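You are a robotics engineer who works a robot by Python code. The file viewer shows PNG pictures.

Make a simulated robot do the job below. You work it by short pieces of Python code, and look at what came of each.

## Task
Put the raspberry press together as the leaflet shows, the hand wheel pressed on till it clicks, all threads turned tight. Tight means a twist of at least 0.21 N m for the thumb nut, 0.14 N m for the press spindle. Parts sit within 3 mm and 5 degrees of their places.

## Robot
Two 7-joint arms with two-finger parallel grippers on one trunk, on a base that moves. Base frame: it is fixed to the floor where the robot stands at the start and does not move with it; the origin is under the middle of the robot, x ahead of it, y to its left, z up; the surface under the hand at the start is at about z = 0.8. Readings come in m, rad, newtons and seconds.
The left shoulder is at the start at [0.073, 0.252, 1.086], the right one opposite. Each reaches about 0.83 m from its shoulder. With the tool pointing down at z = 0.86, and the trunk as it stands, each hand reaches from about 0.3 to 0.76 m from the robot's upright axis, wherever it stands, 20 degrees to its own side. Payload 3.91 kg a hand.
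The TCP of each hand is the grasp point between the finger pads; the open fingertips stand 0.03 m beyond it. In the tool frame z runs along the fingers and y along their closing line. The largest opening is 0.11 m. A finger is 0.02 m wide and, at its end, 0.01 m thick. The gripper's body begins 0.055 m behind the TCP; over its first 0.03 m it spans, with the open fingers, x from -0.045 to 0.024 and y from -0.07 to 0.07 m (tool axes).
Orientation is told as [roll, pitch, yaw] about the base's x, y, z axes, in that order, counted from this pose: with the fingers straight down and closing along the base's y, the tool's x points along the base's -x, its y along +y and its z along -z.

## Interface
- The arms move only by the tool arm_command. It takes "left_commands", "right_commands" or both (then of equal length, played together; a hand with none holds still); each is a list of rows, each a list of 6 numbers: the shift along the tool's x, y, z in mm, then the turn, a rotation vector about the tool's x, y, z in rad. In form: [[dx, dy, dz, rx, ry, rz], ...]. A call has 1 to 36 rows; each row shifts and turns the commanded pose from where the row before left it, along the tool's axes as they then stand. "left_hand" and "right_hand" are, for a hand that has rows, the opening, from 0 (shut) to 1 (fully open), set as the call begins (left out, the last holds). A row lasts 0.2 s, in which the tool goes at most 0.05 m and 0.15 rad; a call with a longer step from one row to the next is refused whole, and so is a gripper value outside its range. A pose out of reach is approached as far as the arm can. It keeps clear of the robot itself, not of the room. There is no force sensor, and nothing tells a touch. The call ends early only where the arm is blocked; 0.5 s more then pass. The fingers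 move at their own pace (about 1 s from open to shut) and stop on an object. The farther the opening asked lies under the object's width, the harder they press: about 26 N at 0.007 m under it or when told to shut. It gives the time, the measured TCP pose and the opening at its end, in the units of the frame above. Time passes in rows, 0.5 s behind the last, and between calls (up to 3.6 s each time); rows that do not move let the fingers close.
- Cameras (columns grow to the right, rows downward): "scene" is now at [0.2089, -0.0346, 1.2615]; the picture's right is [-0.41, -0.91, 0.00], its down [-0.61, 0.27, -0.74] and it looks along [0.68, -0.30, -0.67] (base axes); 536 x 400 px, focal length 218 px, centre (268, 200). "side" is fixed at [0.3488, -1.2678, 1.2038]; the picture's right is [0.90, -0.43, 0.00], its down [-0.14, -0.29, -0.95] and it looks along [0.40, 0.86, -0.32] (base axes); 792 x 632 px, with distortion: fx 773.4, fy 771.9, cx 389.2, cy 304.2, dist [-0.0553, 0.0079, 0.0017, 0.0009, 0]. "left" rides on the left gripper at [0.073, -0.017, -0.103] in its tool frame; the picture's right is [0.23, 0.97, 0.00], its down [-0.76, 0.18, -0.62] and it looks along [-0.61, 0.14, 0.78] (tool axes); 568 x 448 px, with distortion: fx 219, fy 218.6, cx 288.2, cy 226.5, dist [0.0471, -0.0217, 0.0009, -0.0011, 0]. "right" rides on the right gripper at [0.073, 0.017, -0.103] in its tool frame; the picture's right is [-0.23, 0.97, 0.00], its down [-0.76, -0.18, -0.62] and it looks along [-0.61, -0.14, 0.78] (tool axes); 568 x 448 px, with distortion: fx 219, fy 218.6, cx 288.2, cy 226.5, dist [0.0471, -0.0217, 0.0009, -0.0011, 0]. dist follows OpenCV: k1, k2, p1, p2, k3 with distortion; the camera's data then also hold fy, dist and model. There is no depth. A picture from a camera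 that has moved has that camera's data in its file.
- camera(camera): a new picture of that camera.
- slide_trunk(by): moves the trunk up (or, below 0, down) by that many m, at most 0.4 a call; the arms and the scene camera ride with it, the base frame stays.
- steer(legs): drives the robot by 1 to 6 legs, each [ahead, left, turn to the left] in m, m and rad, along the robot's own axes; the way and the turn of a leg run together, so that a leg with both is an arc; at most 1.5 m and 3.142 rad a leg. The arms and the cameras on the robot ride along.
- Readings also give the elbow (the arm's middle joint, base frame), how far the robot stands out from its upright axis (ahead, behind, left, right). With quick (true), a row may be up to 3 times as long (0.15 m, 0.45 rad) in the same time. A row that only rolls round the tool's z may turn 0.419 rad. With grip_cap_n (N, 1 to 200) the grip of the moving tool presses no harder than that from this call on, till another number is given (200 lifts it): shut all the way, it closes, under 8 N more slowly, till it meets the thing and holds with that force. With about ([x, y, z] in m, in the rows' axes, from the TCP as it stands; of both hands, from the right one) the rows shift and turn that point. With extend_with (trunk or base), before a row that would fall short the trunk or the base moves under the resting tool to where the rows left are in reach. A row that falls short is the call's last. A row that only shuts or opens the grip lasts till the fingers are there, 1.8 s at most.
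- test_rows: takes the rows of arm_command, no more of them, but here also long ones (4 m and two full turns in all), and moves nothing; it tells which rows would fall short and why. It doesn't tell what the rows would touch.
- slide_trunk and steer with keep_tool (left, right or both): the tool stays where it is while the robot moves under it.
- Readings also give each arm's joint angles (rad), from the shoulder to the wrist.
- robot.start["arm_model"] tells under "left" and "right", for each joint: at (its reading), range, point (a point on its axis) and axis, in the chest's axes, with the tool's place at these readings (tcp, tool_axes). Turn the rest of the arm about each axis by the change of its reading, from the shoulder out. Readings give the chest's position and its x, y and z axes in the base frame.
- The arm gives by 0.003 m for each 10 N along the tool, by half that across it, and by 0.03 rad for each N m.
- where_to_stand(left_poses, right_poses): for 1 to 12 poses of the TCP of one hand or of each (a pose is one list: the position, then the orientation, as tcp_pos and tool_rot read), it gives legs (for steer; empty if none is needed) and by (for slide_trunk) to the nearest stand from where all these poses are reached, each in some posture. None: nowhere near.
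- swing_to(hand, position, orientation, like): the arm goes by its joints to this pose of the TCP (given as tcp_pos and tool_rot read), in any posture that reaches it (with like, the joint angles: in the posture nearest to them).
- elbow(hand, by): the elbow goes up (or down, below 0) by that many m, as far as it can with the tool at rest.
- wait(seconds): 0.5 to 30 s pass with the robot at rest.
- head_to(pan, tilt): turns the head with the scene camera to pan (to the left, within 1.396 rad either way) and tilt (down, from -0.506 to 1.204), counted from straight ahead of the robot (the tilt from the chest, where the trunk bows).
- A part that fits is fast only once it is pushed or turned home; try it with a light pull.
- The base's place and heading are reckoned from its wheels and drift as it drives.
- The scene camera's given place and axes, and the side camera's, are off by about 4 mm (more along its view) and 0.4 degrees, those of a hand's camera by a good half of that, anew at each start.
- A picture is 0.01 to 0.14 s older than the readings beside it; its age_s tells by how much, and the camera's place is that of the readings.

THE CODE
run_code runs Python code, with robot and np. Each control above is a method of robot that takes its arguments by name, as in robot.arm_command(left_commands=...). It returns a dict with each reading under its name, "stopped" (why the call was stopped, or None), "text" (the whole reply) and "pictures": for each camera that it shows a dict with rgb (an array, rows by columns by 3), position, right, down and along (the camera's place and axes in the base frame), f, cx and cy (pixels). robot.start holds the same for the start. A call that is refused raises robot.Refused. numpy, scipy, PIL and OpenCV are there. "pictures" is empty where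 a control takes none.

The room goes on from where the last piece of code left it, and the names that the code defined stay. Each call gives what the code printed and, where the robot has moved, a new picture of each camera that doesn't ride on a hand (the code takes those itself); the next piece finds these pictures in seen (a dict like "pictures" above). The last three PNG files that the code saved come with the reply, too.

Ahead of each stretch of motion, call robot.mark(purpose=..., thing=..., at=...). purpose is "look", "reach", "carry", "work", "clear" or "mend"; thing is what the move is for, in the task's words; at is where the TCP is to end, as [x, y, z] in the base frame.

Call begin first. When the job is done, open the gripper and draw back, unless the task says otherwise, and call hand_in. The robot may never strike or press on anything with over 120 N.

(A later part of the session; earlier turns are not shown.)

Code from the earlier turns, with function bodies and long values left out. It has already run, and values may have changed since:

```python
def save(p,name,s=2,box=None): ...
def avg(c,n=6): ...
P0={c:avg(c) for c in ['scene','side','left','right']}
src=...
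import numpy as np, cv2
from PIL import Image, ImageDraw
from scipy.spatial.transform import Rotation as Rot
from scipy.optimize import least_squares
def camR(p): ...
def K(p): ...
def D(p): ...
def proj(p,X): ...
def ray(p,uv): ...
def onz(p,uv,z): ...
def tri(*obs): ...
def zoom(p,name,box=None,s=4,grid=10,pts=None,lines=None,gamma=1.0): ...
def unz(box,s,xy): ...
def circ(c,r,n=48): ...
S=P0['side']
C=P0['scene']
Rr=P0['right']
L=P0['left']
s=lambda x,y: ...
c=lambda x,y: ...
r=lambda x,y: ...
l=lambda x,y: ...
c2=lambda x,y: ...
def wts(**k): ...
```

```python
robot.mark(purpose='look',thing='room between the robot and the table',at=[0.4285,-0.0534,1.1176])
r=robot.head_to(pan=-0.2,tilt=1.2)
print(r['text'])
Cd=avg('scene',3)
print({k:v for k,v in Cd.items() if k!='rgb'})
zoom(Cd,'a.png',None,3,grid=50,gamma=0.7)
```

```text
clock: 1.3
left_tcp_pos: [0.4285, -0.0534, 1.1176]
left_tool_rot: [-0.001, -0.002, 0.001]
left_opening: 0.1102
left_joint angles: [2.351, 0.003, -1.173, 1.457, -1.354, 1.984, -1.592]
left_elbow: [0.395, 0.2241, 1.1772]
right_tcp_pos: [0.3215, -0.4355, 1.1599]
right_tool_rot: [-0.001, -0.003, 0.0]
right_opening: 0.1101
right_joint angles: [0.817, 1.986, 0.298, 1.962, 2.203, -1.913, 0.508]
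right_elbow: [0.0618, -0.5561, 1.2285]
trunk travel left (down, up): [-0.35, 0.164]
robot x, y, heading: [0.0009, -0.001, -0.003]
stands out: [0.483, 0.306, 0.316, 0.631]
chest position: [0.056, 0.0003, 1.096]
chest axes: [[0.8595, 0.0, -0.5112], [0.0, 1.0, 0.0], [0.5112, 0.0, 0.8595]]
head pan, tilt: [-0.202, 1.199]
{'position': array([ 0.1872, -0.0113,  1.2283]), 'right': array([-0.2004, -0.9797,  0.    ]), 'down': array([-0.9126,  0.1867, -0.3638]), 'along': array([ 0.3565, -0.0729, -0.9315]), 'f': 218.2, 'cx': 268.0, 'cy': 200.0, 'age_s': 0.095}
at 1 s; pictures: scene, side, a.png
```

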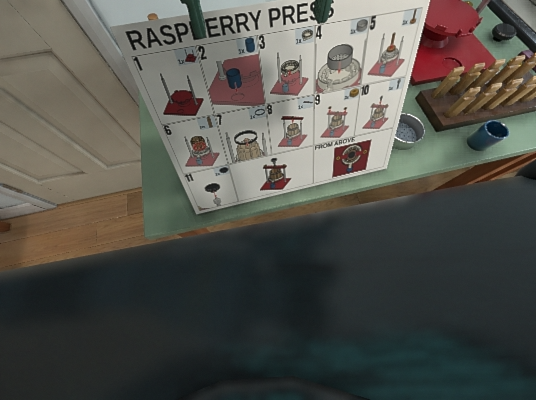

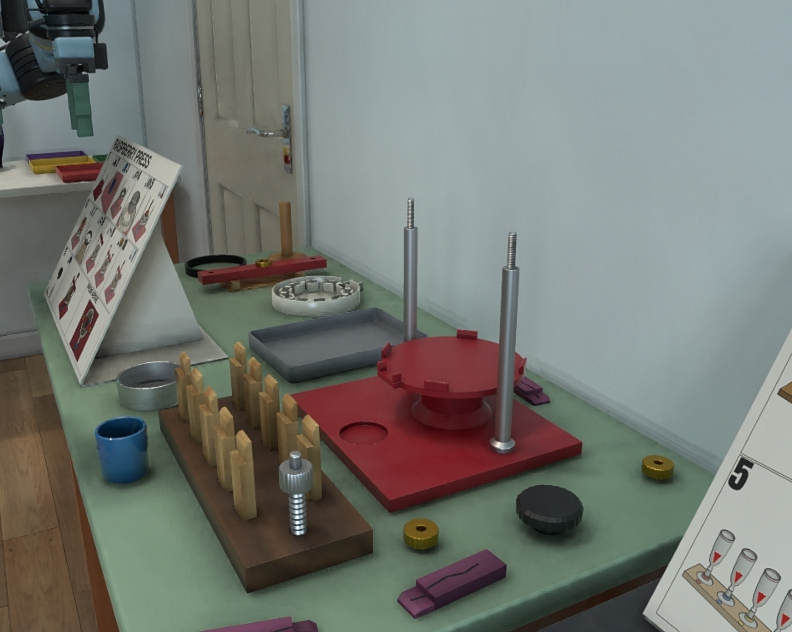

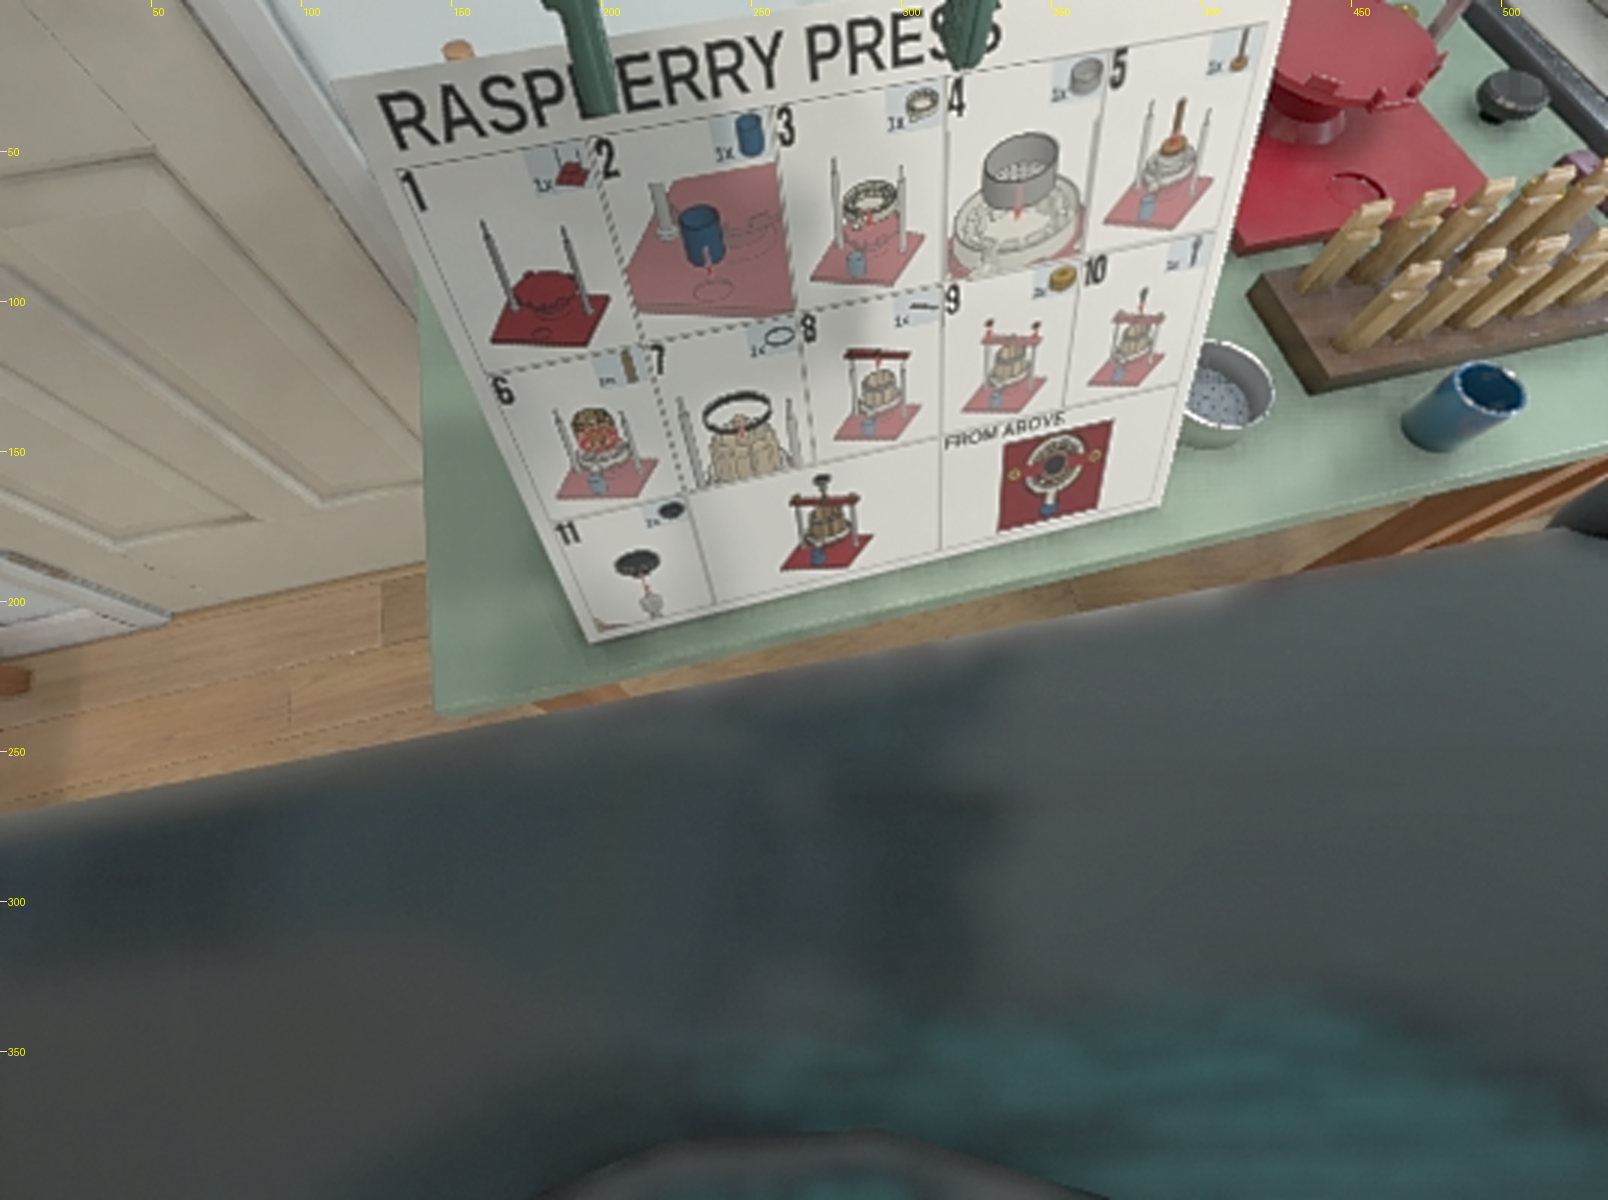

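```python
src2='''
AM=robot.start['arm_model']
R0=np.diag([-1.,1,-1])
def rpy2R(rpy): return Rot.from_euler('xyz',rpy).as_matrix()@R0
def R2rpy(R): return Rot.from_matrix(R@R0.T).as_euler('xyz')
def rv(v): return Rot.from_rotvec(v).as_matrix()
def rod(a,t):
    Kx=np.array([[0,-a[2],a[1]],[a[2],0,-a[0]],[-a[1],a[0],0]]); return np.eye(3)+np.sin(t)*Kx+(1-np.cos(t))*Kx@Kx
_M={h:dict(at=np.array(AM[h]['at']),pt=np.array(AM[h]['point']),ax=np.array(AM[h]['axis'])/np.linalg.norm(AM[h]['axis'],axis=1)[:,None],tcp=np.array(AM[h]['tcp']),T=Rot.from_matrix(np.array(AM[h]['tool_axes']).T).as_matrix(),lo=np.array(AM[h]['range'])[:,0],hi=np.array(AM[h]['range'])[:,1]) for h in AM}
def fk(h,q,ch):
    m=_M[h]; R=ch[1].copy(); t=ch[0].copy(); pts=[];axs=[]
    for i in range(7):
        pts.append(R@m['pt'][i]+t); axs.append(R@m['ax'][i])
        Ri=rod(m['ax'][i],q[i]-m['at'][i])
        t=t+R@(m['pt'][i]-Ri@m['pt'][i]); R=R@Ri
    return R@m['tcp']+t,R@m['T'],np.array(pts),np.array(axs)
def chest(r): return np.array(r['chest position'],float),np.array(r['chest axes'],float).T
def mkchest(x,y,hd=0,cx=0.055,cz=1.096,bow=0.5366):
    Rz=rv([0,0,hd]); return np.array([x,y,0])+Rz@np.array([cx,0,cz]),Rz@rv([0,bow,0])
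def ik(h,p,R,ch,q0,w=0.0,elb=None,it=60):
    m=_M[h]; q=np.clip(np.array(q0,float),m['lo']+.03,m['hi']-.03)
    for k in range(it):
        t,Rt,pts,axs=fk(h,q,ch)
        e=np.r_[p-t,0.3*Rot.from_matrix(R@Rt.T).as_rotvec()]
        J=np.r_[np.cross(axs,t-pts).T,0.3*axs.T]
        if elb is not None:
            Je=np.zeros(7); Je[:3]=np.cross(axs[:3],pts[3]-pts[:3])[:,2]
            J=np.r_[J,0.03*Je[None]]; e=np.r_[e,0.03*(elb-pts[3][2])]
        act=np.ones(7,bool)
        for _ in range(3):
            Ja=J*act; dq=Ja.T@np.linalg.solve(Ja@Ja.T+2e-5*np.eye(len(e)),e)
            bad=((q+dq>m['hi']-.03)&(q>m['hi']-.031))|((q+dq<m['lo']+.03)&(q<m['lo']+.031))
            if not (bad&act).any(): break
            act&=~bad
        n=np.abs(dq).max()
        if n>0.3: dq*=0.3/n
        q=np.clip(q+dq,m['lo']+.03,m['hi']-.03)
        if n<1e-4: break
    t,Rt,pts,axs=fk(h,q,ch)
    return q,np.linalg.norm(np.r_[p-t,0.3*Rot.from_matrix(R@Rt.T).as_rotvec()]),pts
'''
open('lib2.py','w').write(src2); exec(src2)
st=robot.start
for h in ['left','right']:
    t,R,pts,axs=fk(h,st[h+'_joint angles'],chest(st))
    print(t,st[h+'_tcp_pos'],R2rpy(R)); print(pts); print(axs)
    print(np.linalg.norm(pts[3]-pts[1]),np.linalg.norm(pts[5]-pts[3]),np.linalg.norm(t-pts[5]))
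    print(fk(h,np.zeros(7),(np.zeros(3),np.eye(3))))
zoom(S,'a.png',(0,0,200,200),5,gamma=0.7)
zoom(C,'b.png',(0,0,300,220),4,gamma=0.7)
```

```text
[ 0.4288 -0.0525  1.1167] [0.4285, -0.0534, 1.1176] [-0.0001  0.0001  0.0004]
[[ 0.0732  0.1823  1.0858]
 [ 0.0732  0.2523  1.0858]
 [ 0.1701  0.2526  1.1098]
 [ 0.3935  0.2256  1.1774]
 [ 0.4247  0.1388  1.2227]
 [ 0.4288 -0.0524  1.3067]
 [ 0.4288 -0.0524  1.2517]]
[[ 0.     -1.      0.    ]
 [-0.2414  0.      0.9705]
 [-0.9705 -0.0029 -0.2414]
 [ 0.2235 -0.3874 -0.8944]
 [-0.0199  0.9156 -0.4017]
 [ 0.9998  0.0217 -0.0001]
 [ 0.0001  0.0001  1.    ]]
0.3341970365759394 0.308599469371994 0.19001026685882402
(array([ 0.0199,  0.2519, -0.83  ]), array([[-1.    , -0.    ,  0.0001],
       [-0.    ,  1.    , -0.0001],
       [-0.0001, -0.0001, -1.    ]]), array([[ 0.02  ,  0.182 ,  0.    ],
       [ 0.02  ,  0.252 ,  0.    ],
       [ 0.0199,  0.252 , -0.0998],
       [ 0.05  ,  0.252 , -0.3328],
       [ 0.02  ,  0.2519, -0.4311],
       [ 0.02  ,  0.252 , -0.64  ],
       [ 0.02  ,  0.2519, -0.695 ]]), array([[ 0.    , -1.    ,  0.    ],
       [ 1.    ,  0.    ,  0.0001],
       [-0.0001,  0.0001,  1.    ],
       [ 0.    , -1.    ,  0.0002],
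       [-0.    ,  0.0001,  1.    ],
       [ 0.0001, -1.    ,  0.0001],
       [-0.0001,  0.0001,  1.    ]]))
[ 0.3209 -0.4361  1.1603] [0.3215, -0.4355, 1.1599] [-0.0012 -0.0006 -0.0003]
[[ 0.0732 -0.1817  1.0858]
 [ 0.0732 -0.2517  1.0858]
 [ 0.062  -0.3431  1.1245]
 [ 0.0614 -0.5527  1.2304]
 [ 0.1488 -0.5316  1.2802]
 [ 0.3207 -0.4359  1.3503]
 [ 0.3208 -0.4359  1.2953]]
[[ 0.     -1.      0.    ]
 [-0.9609  0.     -0.2768]
 [-0.1117 -0.915   0.3876]
 [-0.5243  0.3856  0.7593]
 [ 0.823   0.4584  0.3355]
 [ 0.4863 -0.8738  0.0014]
 [ 0.0006 -0.0012 -1.    ]]
0.3341707386904365 0.3086816222947782 0.19002702945626504
(array([ 0.0202, -0.252 , -0.83  ]), array([[-1.    , -0.    , -0.    ],
       [-0.    ,  1.    ,  0.0001],
       [ 0.    ,  0.0001, -1.    ]]), array([[ 0.02  , -0.182 ,  0.    ],
       [ 0.02  , -0.252 ,  0.    ],
       [ 0.02  , -0.252 , -0.0999],
       [ 0.05  , -0.252 , -0.3328],
       [ 0.02  , -0.252 , -0.4312],
       [ 0.0201, -0.252 , -0.64  ],
       [ 0.0201, -0.252 , -0.695 ]]), array([[ 0.    , -1.    ,  0.    ],
       [-1.    ,  0.    , -0.0001],
       [ 0.    , -0.    , -1.    ],
       [-0.    , -1.    , -0.    ],
       [ 0.    ,  0.    , -1.    ],
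       [ 0.0001, -1.    , -0.0001],
       [-0.    ,  0.0001, -1.    ]]))
at 1 s; pictures: a.png, b.png
```

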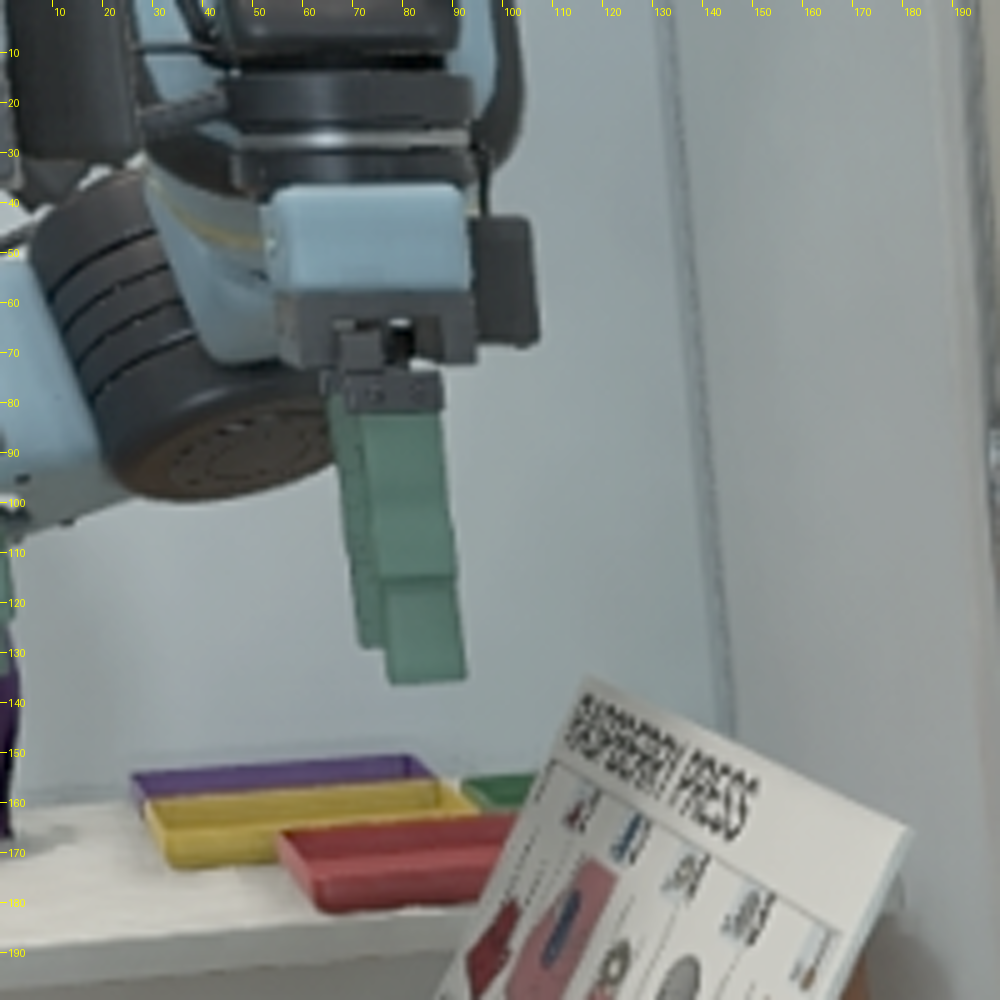

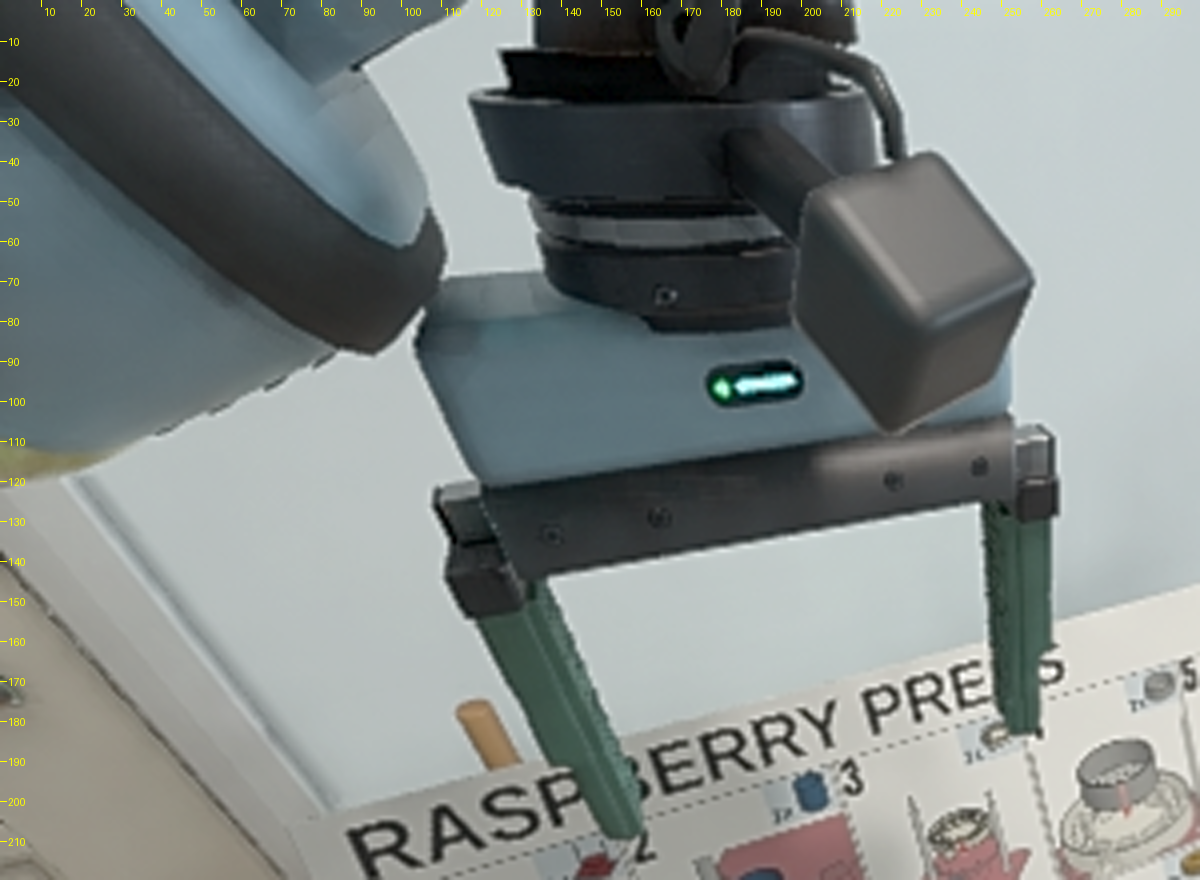

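```python
def fitcirc(obs,x0,fix={}):
    # obs: list of (pic, uv array) ; params cx,cy,z,r
    names=['x','y','z','r']; free=[i for i,n in enumerate(names) if n not in fix]
    x0=np.array(x0,float)
    for i,n in enumerate(names):
        if n in fix: x0[i]=fix[n]
    def res(v):
        x=x0.copy(); x[free]=v; out=[]
        for p,uv in obs:
            c=proj(p,circ(x[:3],x[3],720)); uv=np.atleast_2d(uv)
            d=np.linalg.norm(uv[:,None]-c[None,:-1],axis=2); k=d.argmin(1)
            t=c[k+1]-c[k]; t/=np.linalg.norm(t,axis=1)[:,None]
            e=uv-c[k]; out+=list(e[:,0]*t[:,1]-e[:,1]*t[:,0])
        return np.array(out)
    o=least_squares(res,x0[free],x_scale=1e-3,diff_step=1e-5,loss='soft_l1',f_scale=0.5); x=x0.copy(); x[free]=o.x
    return x,np.sqrt(np.mean(res(o.x)**2))
zoom(S,'a.png',(262,262,372,322),14,grid=10)
zoom(S,'b.png',(365,315,540,465),9,grid=10,gamma=0.7)
zoom(S,'c.png',(175,190,335,300),9,grid=10,gamma=0.8)
print(robot.test_rows(right_commands=[[-300,0,0,0,0,0],[-100,0,0,0,0,0],[0,0,300,0,0,0]])['text'])
```

```text
right hand would fall short: row 1, 2, 3 (row 1: joint 2, 6 at its end (1 is at the shoulder); short by 0.008 m and 0.0 rad; no clear posture reaches the last pose from here; it does with the base 0.1 m ahead and 0.0 to the left; it does with the tool turned by [0.0, -0.524, 0.0] rad about the base axes; with extend_with the robot looks for a place from which the rows are in reach)
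at 1 s; pictures: scene, side, a.png, b.png, c.png
```

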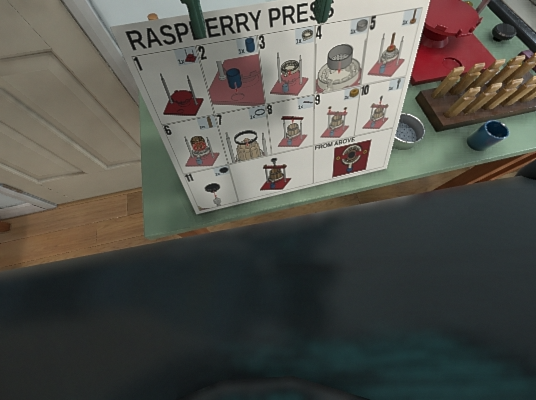

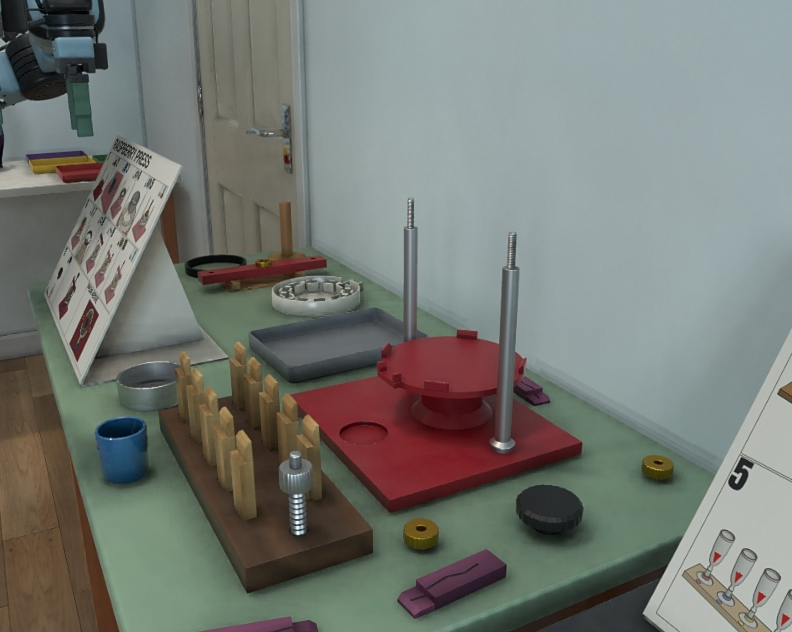

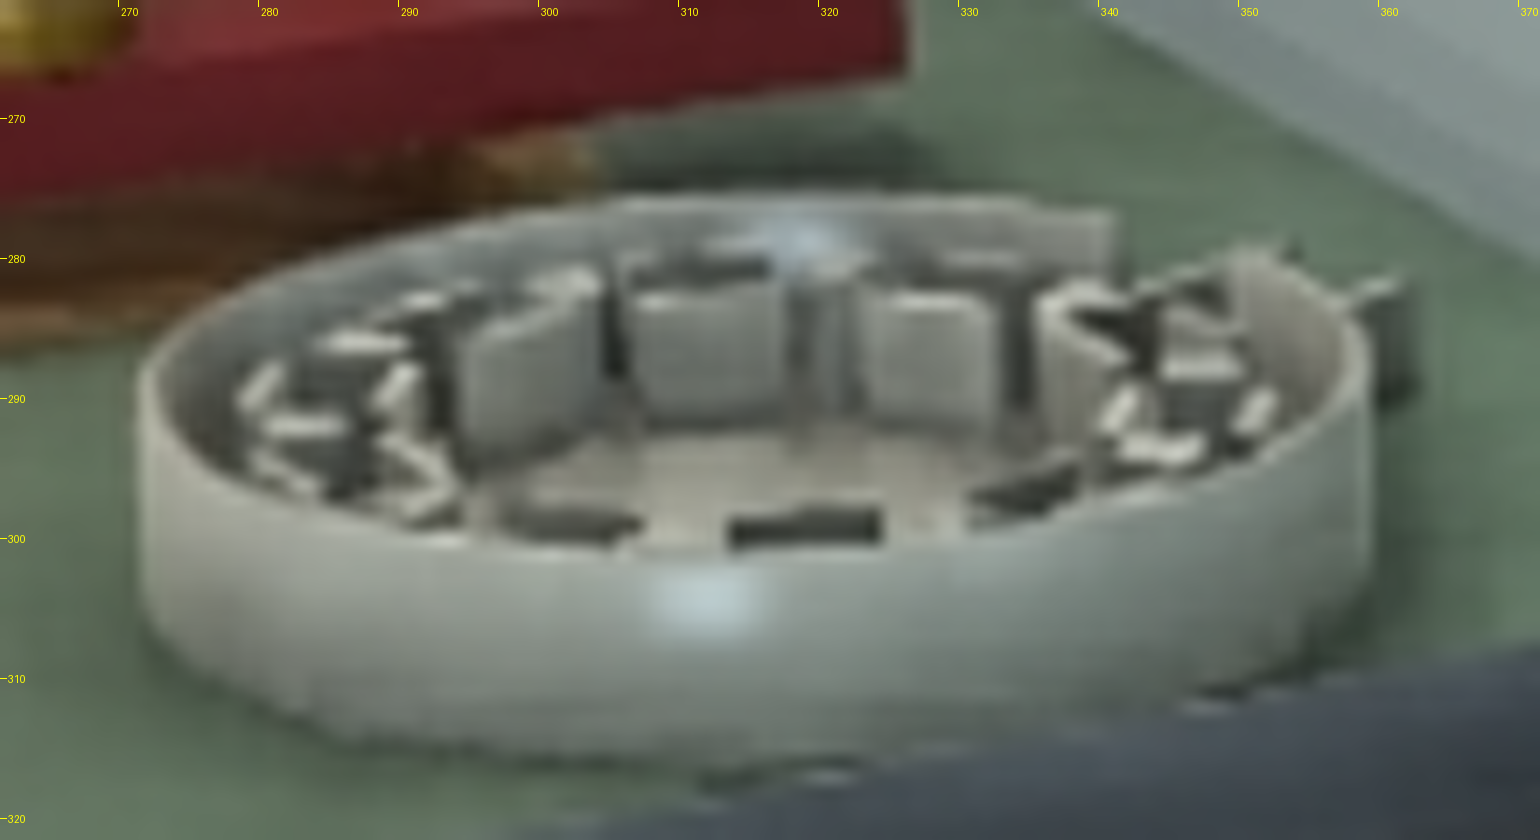

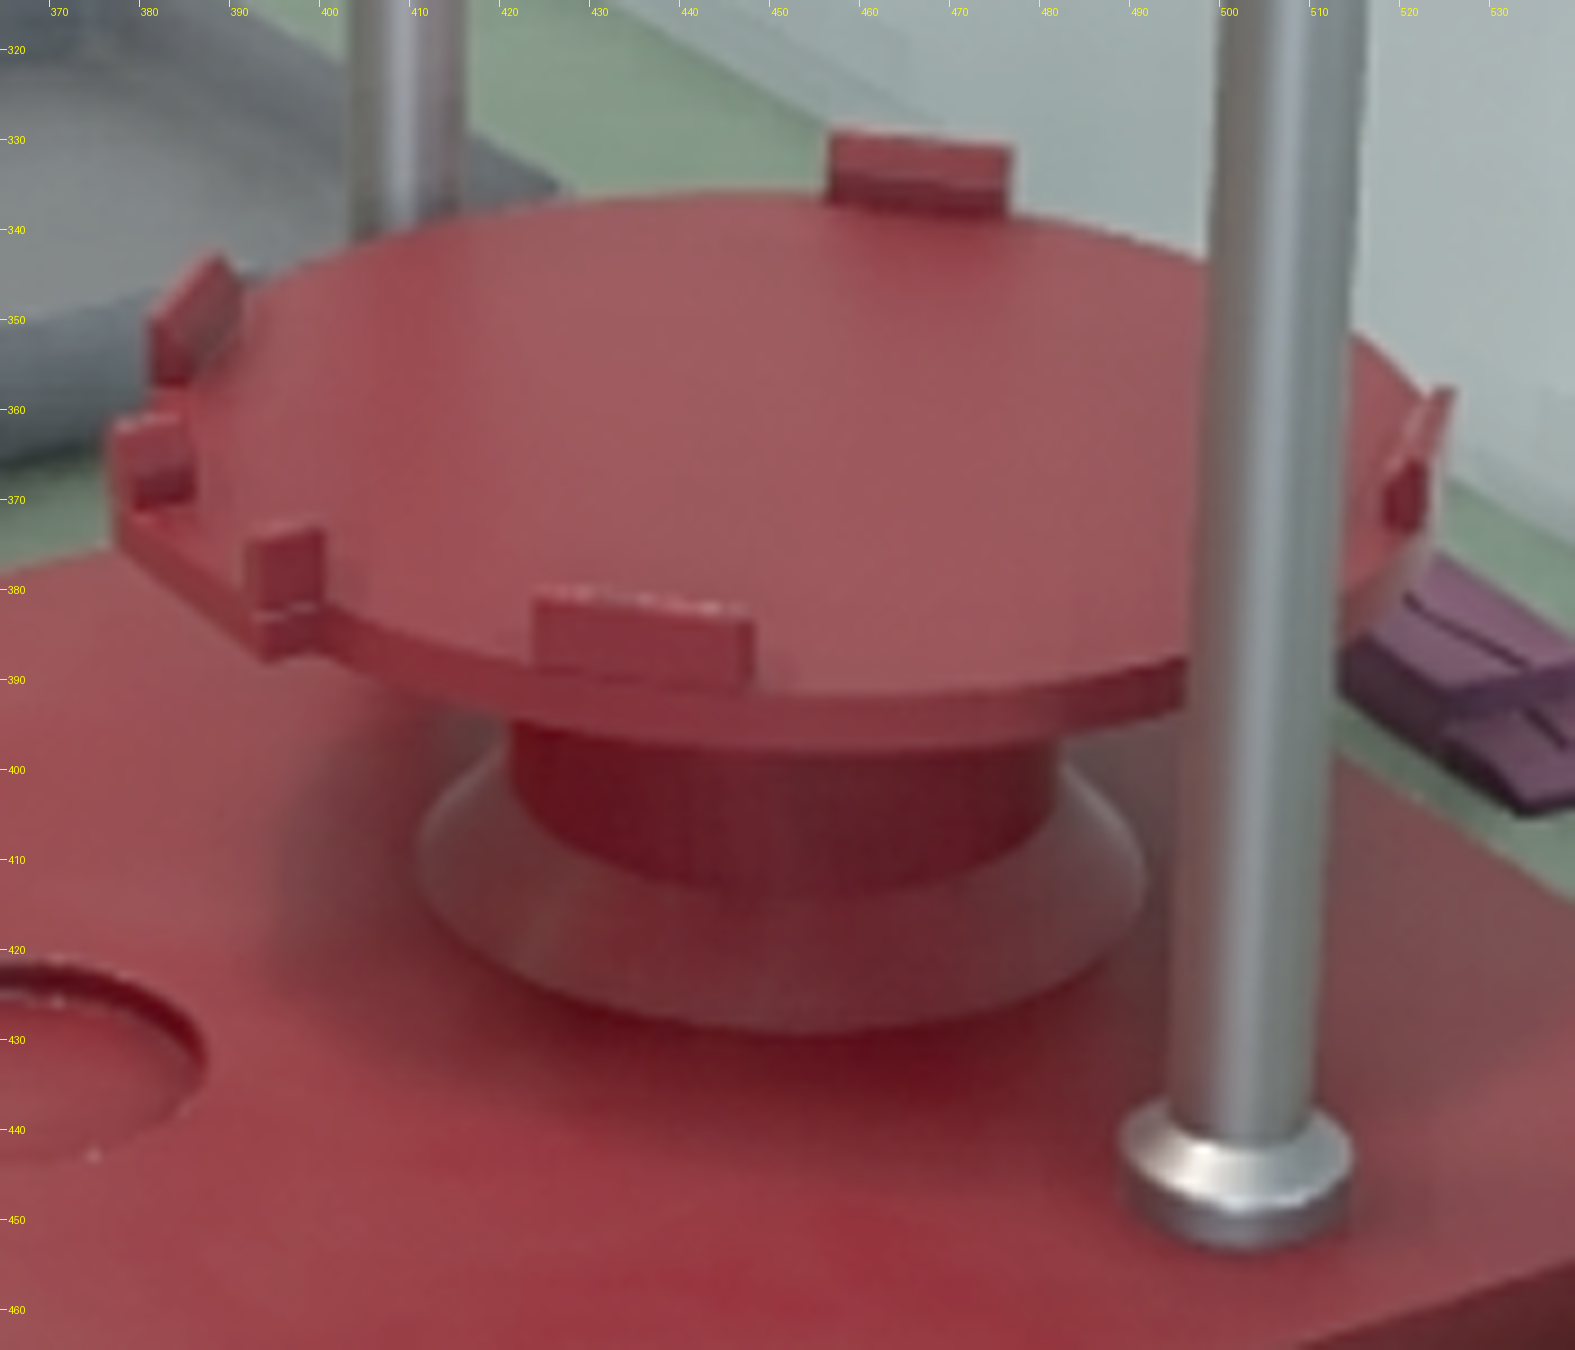

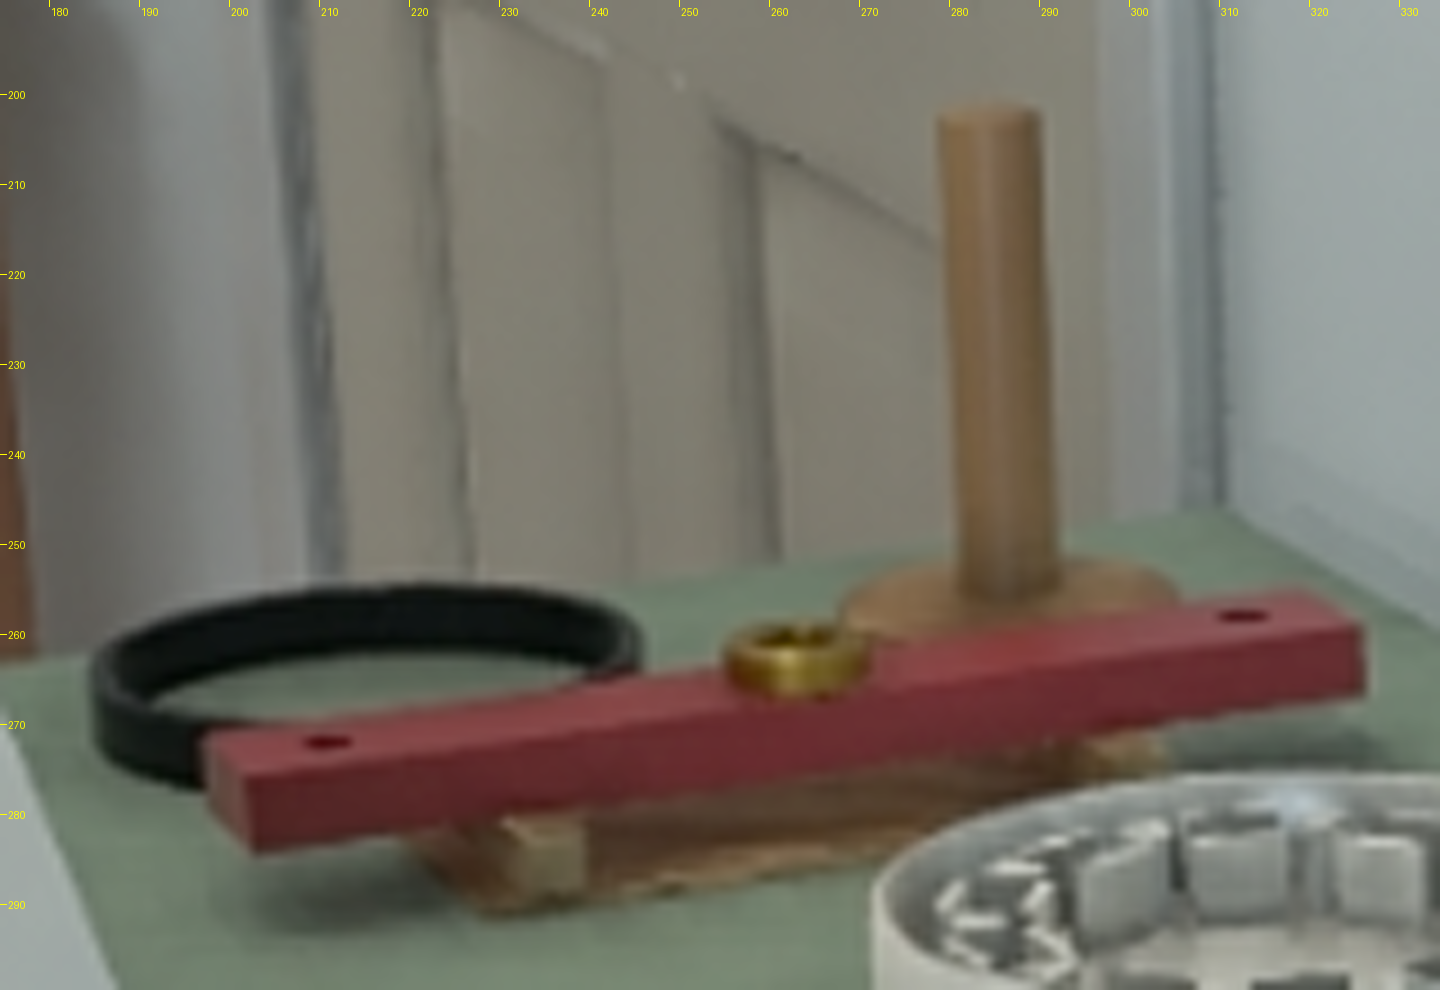

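```python
ZT=0.802
ua=lambda pts:unz((262,262),14,pts); ub=lambda pts:unz((365,315),9,pts); uc=lambda pts:unz((175,190),9,pts)
print('tray bottom',fitcirc([(S,ua([(143,600),(200,670),(330,730),(500,760),(650,768),(1250,680),(1350,610),(1372,570)]))],[.75,-.13,ZT,.07],{'z':ZT}))
top=ua([(140,395),(200,330),(330,265),(480,222),(620,198),(800,188),(1020,200),(1368,370),(1290,440),(1100,510),(900,545),(700,555),(450,545),(250,490),(170,440)])
for z in (0.824,0.827,0.83): print('tray top',fitcirc([(S,top)],[.75,-.13,z,.07],{'z':z}))
print('gap',onz(S,ua([(1110,212),(1245,255)]),0.828),'spout',onz(S,ua([(1290,245),(1400,280)]),0.82))
pl=ub([(300,265),(450,218),(600,197),(750,190),(1050,215),(1190,258),(1360,335),(1180,655),(1000,686),(850,695),(480,660),(370,630)])
for z in (0.865,0.87,0.875): print('platform',fitcirc([(S,pl)],[.74,-.6,z,.07],{'z':z}))
for n,uv in dict(lugBL=[(830,130),(1012,147)],lugFL=[(215,257),(150,318)],lugFR=[(535,595),(752,618)],lugBR=[(1450,388),(1425,460)],k1=[(112,425),(185,413)],k2=[(247,540),(322,528)]).items():
    print(n,onz(S,ub(uv),0.878).round(4).tolist())
print('hoop',fitcirc([(S,uc([(92,680),(150,630),(280,595),(420,583),(560,595),(630,625),(643,650),(180,725),(110,703)]))],[.65,.13,.816,.06],{'z':.816}))
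print('hoop bottom',onz(S,uc([(95,745),(185,790)]),ZT))
print('plate',fitcirc([(S,uc([(840,612),(880,577),(950,562),(1100,562),(1160,580),(1180,597)]))],[.8,.15,.812,.04],{'z':.812}))
print('stem top',tri((S,uc((988,113))),(C,unz((0,0),4,(476,710)))), tri((S,uc((988,113))),(Cd,unz((0,0),3,(457,45)))))
for z in (0.83,0.835,0.84):
    a=onz(S,uc([(328,742),(1243,615)]),z); print(z,a.tolist(),np.linalg.norm(a[0]-a[1]))
print(onz(S,uc([(245,778),(1362,625),(203,738),(1295,590)]),0.835))
print(onz(S,uc([(490,918)]),ZT))
# leaflet foot and wall
print('leaflet foot',onz(S,[(228,358),(81,385),(196,334)],ZT))
print('grey tray',onz(S,[(289,366),(250,333),(376,308),(427,335)],0.822))
print('wall foot',onz(S,[(312,246),(440,320),(560,385),(700,462)],ZT))
```

```text
tray bottom (array([ 0.7553, -0.1242,  0.802 ,  0.072 ]), np.float64(0.12156867499263238))
tray top (array([ 0.7589, -0.1154,  0.824 ,  0.0717]), np.float64(0.37633971924604365))
tray top (array([ 0.7557, -0.1245,  0.827 ,  0.0712]), np.float64(0.3763397165746505))
tray top (array([ 0.7525, -0.1336,  0.83  ,  0.0706]), np.float64(0.3763397163713685))
gap [[ 0.815  -0.087   0.828 ]
 [ 0.8229 -0.1109  0.828 ]] spout [[ 0.8397 -0.0847  0.82  ]
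 [ 0.846  -0.1042  0.82  ]]
platform (array([ 0.7567, -0.5692,  0.865 ,  0.0813]), np.float64(0.3027015453324907))
platform (array([ 0.7507, -0.5795,  0.87  ,  0.0801]), np.float64(0.3027015455461368))
platform (array([ 0.7446, -0.5898,  0.875 ,  0.0789]), np.float64(0.3027015461491683))
lugBL [[0.7966, -0.5107, 0.878], [0.8153, -0.5267, 0.878]]
lugFL [[0.7021, -0.5177, 0.878], [0.6858, -0.5331, 0.878]]
lugFR [[0.6902, -0.6282, 0.878], [0.7093, -0.6442, 0.878]]
lugBR [[0.8197, -0.6216, 0.878], [0.8041, -0.6389, 0.878]]
k1 [[0.6673, -0.5624, 0.878], [0.6768, -0.5628, 0.878]]
k2 [[0.6673, -0.6002, 0.878], [0.6766, -0.6008, 0.878]]
hoop (array([0.6514, 0.1399, 0.816 , 0.0571]), np.float64(0.24754728027093711))
hoop bottom [[0.5947 0.1471 0.802 ]
 [0.6048 0.1059 0.802 ]]
plate (array([0.7915, 0.1391, 0.812 , 0.0368]), np.float64(0.15178332989287546))
stem top (array([0.7897, 0.1315, 0.9224]), [array([ 0.4, -0.7]), array([0.2, 0.6])]) (array([0.7892, 0.1295, 0.9234]), [array([ 0.4, -1. ]), array([0.5, 1.2])])
0.83 [[0.6189582542136876, 0.030907315272924896, 0.83], [0.8111579411141746, 0.043005781194738635, 0.83]] 0.19258009378517435
0.835 [[0.6153445804013054, 0.01353562833776012, 0.835], [0.8049733779639048, 0.025472263522256844, 0.835]] 0.1900041160726922
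0.84 [[0.6117309065889233, -0.003836058597404657, 0.84], [0.7987888148136348, 0.007938745849775053, 0.84]] 0.18742813836020977
[[ 0.5956 -0.0039  0.835 ]
 [ 0.824   0.0078  0.835 ]
 [ 0.5942  0.0267  0.835 ]
 [ 0.8214  0.0395  0.835 ]]
[[ 0.6397 -0.0061  0.802 ]]
leaflet foot [[ 0.5643 -0.2999  0.802 ]
 [ 0.3742 -0.3085  0.802 ]
 [ 0.5443 -0.1891  0.802 ]]
grey tray [[ 0.6166 -0.4066  0.822 ]
 [ 0.6042 -0.2712  0.822 ]
 [ 0.8082 -0.2478  0.822 ]
 [ 0.8242 -0.3837  0.822 ]]
wall foot [[ 0.8774  0.2326  0.802 ]
 [ 0.8976 -0.2886  0.802 ]
 [ 0.9169 -0.5633  0.802 ]
 [ 0.9303 -0.7792  0.802 ]]
at 1 s; pictures: none, as the robot has not moved
```

```python
src3='''
import pickle
D2R=np.pi/180
def pose_of(r,h): return np.r_[r[h+'_tcp_pos'],r[h+'_tool_rot']].astype(float)
def dense(wps,blend):
    wps=[np.array(w,float) for w in wps]; n=len(wps)
    bl=[blend]*n if np.isscalar(blend) else [0]+list(blend)+[0]
    out=[wps[0]]
    for i in range(1,n-1):
        a,b,c=wps[i-1],wps[i],wps[i+1]
        la=max(np.linalg.norm((b-a)[:3]),1e-6); lc=max(np.linalg.norm((c-b)[:3]),1e-6)
        fa=min(bl[i]/la,0.5 if i>1 else 0.95); fc=min(bl[i]/lc,0.5 if i<n-2 else 0.95)
        p0=b+(a-b)*fa; p2=b+(c-b)*fc
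        out+=list(np.linspace(out[-1],p0,60)[1:])
        for t in np.linspace(0,1,40)[1:]: out.append((1-t)**2*p0+2*t*(1-t)*b+t*t*p2)
    out+=list(np.linspace(out[-1],wps[-1],60)[1:])
    return np.array(out)
def sample(wps,v=0.04,w=0.13,blend=0.04,n=None,ein=1.5,eout=2.0):
    P=dense(wps,blend); d=np.diff(P,axis=0)
    c=np.maximum(np.linalg.norm(d[:,:3],axis=1)/v,np.linalg.norm(d[:,3:],axis=1)/w)+1e-9
    s=np.r_[0,np.cumsum(c)]; Ltot=s[-1]
    N=n or max(1,int(np.ceil(Ltot+(ein+eout)/2*min(1,Ltot))))
    t=np.linspace(0,N,2001); sp=np.minimum(1,np.minimum((t+1e-3)/max(ein,1e-6),(N-t+1e-3)/max(eout,1e-6)))
    u=np.r_[0,np.cumsum((sp[1:]+sp[:-1])/2)]; u=u/u[-1]*Ltot
    uu=np.interp(np.arange(1,N+1),t,u)
    return np.array([np.interp(uu,s,P[:,k]) for k in range(6)]).T
def rows_of(p0,poses):
    rows=[]; p=np.array(p0[:3]); R=rpy2R(p0[3:])
    for q in poses:
        Rn=rpy2R(q[3:]); rows.append([float(x) for x in np.r_[R.T@(q[:3]-p)*1000,Rot.from_matrix(R.T@Rn).as_rotvec()]]); p=q[:3]; R=Rn
    return rows
def plan(h,wps,**k): return sample([CMD[h]]+[np.array(w,float) for w in wps],**k)
def show(r,hs=('left','right')):
    for h in hs:
        m=pose_of(r,h); e=m-CMD[h]; e[3:]=(e[3:]+np.pi)%(2*np.pi)-np.pi
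        print(h,'tcp',m[:3],'rpy',np.round(m[3:]/D2R,2),'err mm',np.round(e[:3]*1000,1),'mrad',np.round(e[3:]*1000),'open',r[h+'_opening'],'q',np.round(r[h+'_joint angles'],2),'elb',r[h+'_elbow'])
    print('t',r['clock'],'stopped',r['stopped'],'base',r['robot x, y, heading'],'chest',r['chest position'],np.round(np.arcsin(-r['chest axes'][0][2]),3))
def test(**P):
    n=max(len(v) for v in P.values()); a={}
    for h,v in P.items():
        v=np.array(v); k=max(1,int(np.ceil(len(v)/36))); v=v[::-1][::k][::-1]
        t=robot.test_rows(**{h+'_commands':rows_of(CMD[h],v)})['text']; print(h,len(P[h]),t)
def run(left=None,right=None,lo=None,ro=None,quiet=False,**kw):
    global LAST
    P={h:np.array(v) for h,v in (('left',left),('right',right)) if v is not None}
    n=max(len(v) for v in P.values())
    for h in P: P[h]=np.r_[P[h],np.repeat(P[h][-1:],n-len(P[h]),0)]
    for i in range(0,n,36):
        a=dict(kw)
        for h in P:
            a[h+'_commands']=rows_of(CMD[h],P[h][i:i+36])
            o=lo if h=='left' else ro
            if o is not None and i==0: a[h+'_hand']=float(np.clip(o/0.11,0,1))
        r=robot.arm_command(**a); LAST=r
        for h in P: CMD[h]=P[h][i:i+36][-1].copy()
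        LOG.append(({h:CMD[h].copy() for h in CMD},{k:v for k,v in r.items() if k!='pictures'}))
        if r['stopped']:
            print('STOPPED',r['stopped']); print(r['text']); break
    if not quiet: show(r,list(P))
    return r
def go(h,wps,o=None,cap=None,quiet=False,**k):
    kw={} if cap is None else dict(grip_cap_n=cap)
    return run(**{h:plan(h,wps,**k),('lo' if h=='left' else 'ro'):o},quiet=quiet,**kw)
def grip(h,o,cap=None,n=1,quiet=False):
    kw={} if cap is None else dict(grip_cap_n=cap)
    return run(**{h:[CMD[h]]*n,('lo' if h=='left' else 'ro'):o},quiet=quiet,**kw)
def W(x,y,z,yaw=0,roll=0,pitch=0): return np.array([x,y,z,roll*D2R,pitch*D2R,yaw*D2R])
def snap(c,n=4,tag=None):
    ims=[]
    for i in range(n):
        r=robot.camera(camera=c); p=r['pictures'][c]; ims.append(p['rgb'].astype(float))
    p=dict(p); p['rgb']=np.clip(np.round(np.mean(ims[1:] if n>2 else ims,0)),0,255).astype(np.uint8); p['cam']=c
    p['state']={k:v for k,v in LAST.items() if k not in('pictures','text')}; p['cmd']={h:CMD[h].copy() for h in CMD}; p['stand']=STAND
    if tag: PIC[tag]=p; pickle.dump(p,open('pic_'+tag+'.pkl','wb'))
    return p
'''
open('lib3.py','w').write(src3); exec(src3)
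LOG=[];PIC={};STAND=0;LAST=robot.start
CMD={h:pose_of(robot.start,h) for h in('left','right')}
for c_,p in P0.items():
    p['cam']=c_; p['state']={k:v for k,v in robot.start.items() if k not in('pictures','text')}; p['stand']=0; p['cmd']={h:CMD[h].copy() for h in CMD}; PIC['s0_'+c_]=p
pr=plan('right',[W(0.392,-0.548,1.03,2.5),W(0.392,-0.548,0.94,2.5)],blend=0.08)
pl=plan('left',[W(0.43,0.0,1.15,100)])
test(left=pl,right=pr)
r=robot.camera(camera='right'); print(r.keys()); print(r['text'])
```

```text
left 16 left hand would fall short: row 10, 11, 12, 13, 14, 15 (row 10: the arm would meet the robot's body; short by 0.002 m and 0.052 rad; the last pose is in reach with the trunk moved by 0.05 m; with extend_with the robot looks for a place from which the rows are in reach)
right 9 every row is in reach
dict_keys(['stopped', 'text', 'taken', 'pictures'])
taken
at 1 s; pictures: scene, side
```

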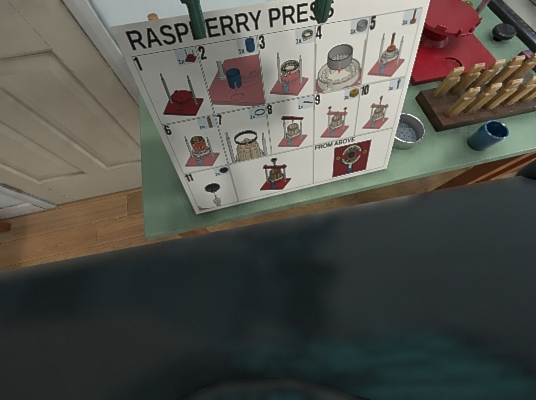

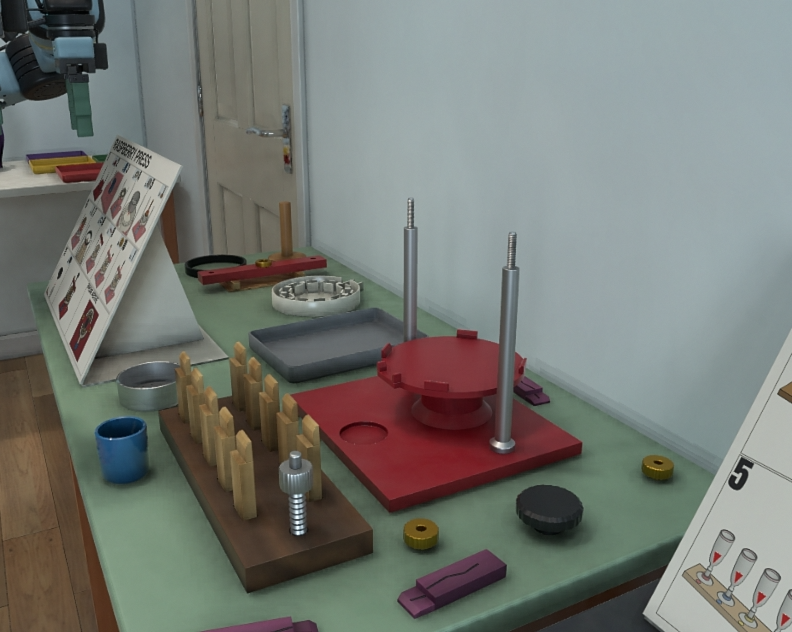

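```python
for w in [W(0.48,0.05,1.14,100),W(0.5,0.12,1.14,100),W(0.48,0.2,1.12,100),W(0.48,0.2,1.12,-80),W(0.46,0.24,1.12,-80)]:
    print(w); test(left=plan('left',[w]))
```

```text
[0.48   0.05   1.14   0.     0.     1.7453]
left 16 every row is in reach
[0.5    0.12   1.14   0.     0.     1.7453]
left 16 every row is in reach
[0.48   0.2    1.12   0.     0.     1.7453]
left 16 every row is in reach
[ 0.48    0.2     1.12    0.      0.     -1.3963]
left 13 left hand would fall short: row 10, 11, 12, 13 (row 10: joint 6, 7 at its end (1 is at the shoulder); short by 0.004 m and 0.017 rad; another posture of the arm reaches the last pose; with extend_with the robot looks for a place from which the rows are in reach)
[ 0.46    0.24    1.12    0.      0.     -1.3963]
left 13 left hand would fall short: row 10, 11, 12, 13 (row 10: joint 6, 7 at its end (1 is at the shoulder); short by 0.006 m and 0.035 rad; another posture of the arm reaches the last pose; with extend_with the robot looks for a place from which the rows are in reach)
at 1 s; pictures: scene, side
```

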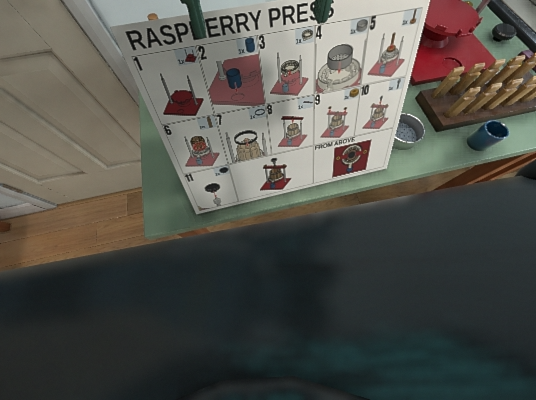

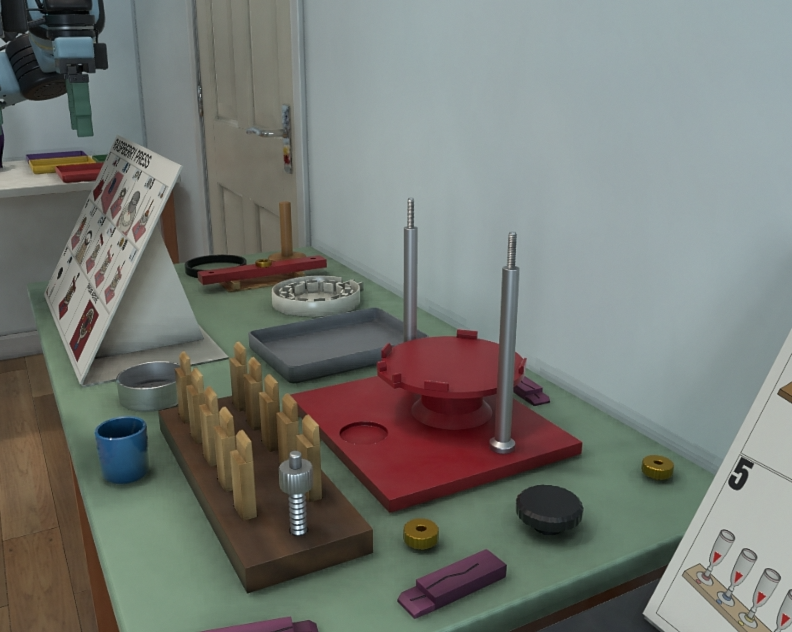

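```python
robot.mark(purpose='reach',thing='blue cup',at=[0.392,-0.548,0.94])
pl=plan('left',[W(0.48,0.08,1.14,95)],w=0.145)
pr=plan('right',[W(0.392,-0.548,1.03,2.5),W(0.392,-0.548,0.94,2.5)],blend=0.08,n=len(pl))
r=run(left=pl,right=pr,ro=0.075)
a=snap('left',tag='a_left'); b=snap('right',tag='a_right'); snap('side',tag='a_side')
zoom(a,'a.png',None,2.5,50,gamma=0.7); zoom(b,'b.png',None,2.5,50,gamma=0.8)
```

```text
left tcp [0.4807 0.0815 1.139 ] rpy [ 0.11  0.   94.71] err mm [ 0.7  1.5 -1. ] mrad [ 2.  0. -5.] open 0.1102 q [ 2.67  0.38 -1.61  1.53 -1.05  1.76 -0.3 ] elb [0.3455, 0.3496, 1.2584]
right tcp [ 0.3915 -0.5493  0.9402] rpy [0.23 0.23 2.29] err mm [-0.5 -1.3  0.2] mrad [ 4.  4. -4.] open 0.0749 q [ 0.81  1.77 -0.31  1.83  1.75 -1.5   0.15] elb [0.0847, -0.5771, 1.1478]
t 4.6 stopped None base [0.0009, -0.001, -0.003] chest [0.0554, -0.0008, 1.0975] 0.535
at 5 s; pictures: scene, side, a.png, b.png
```

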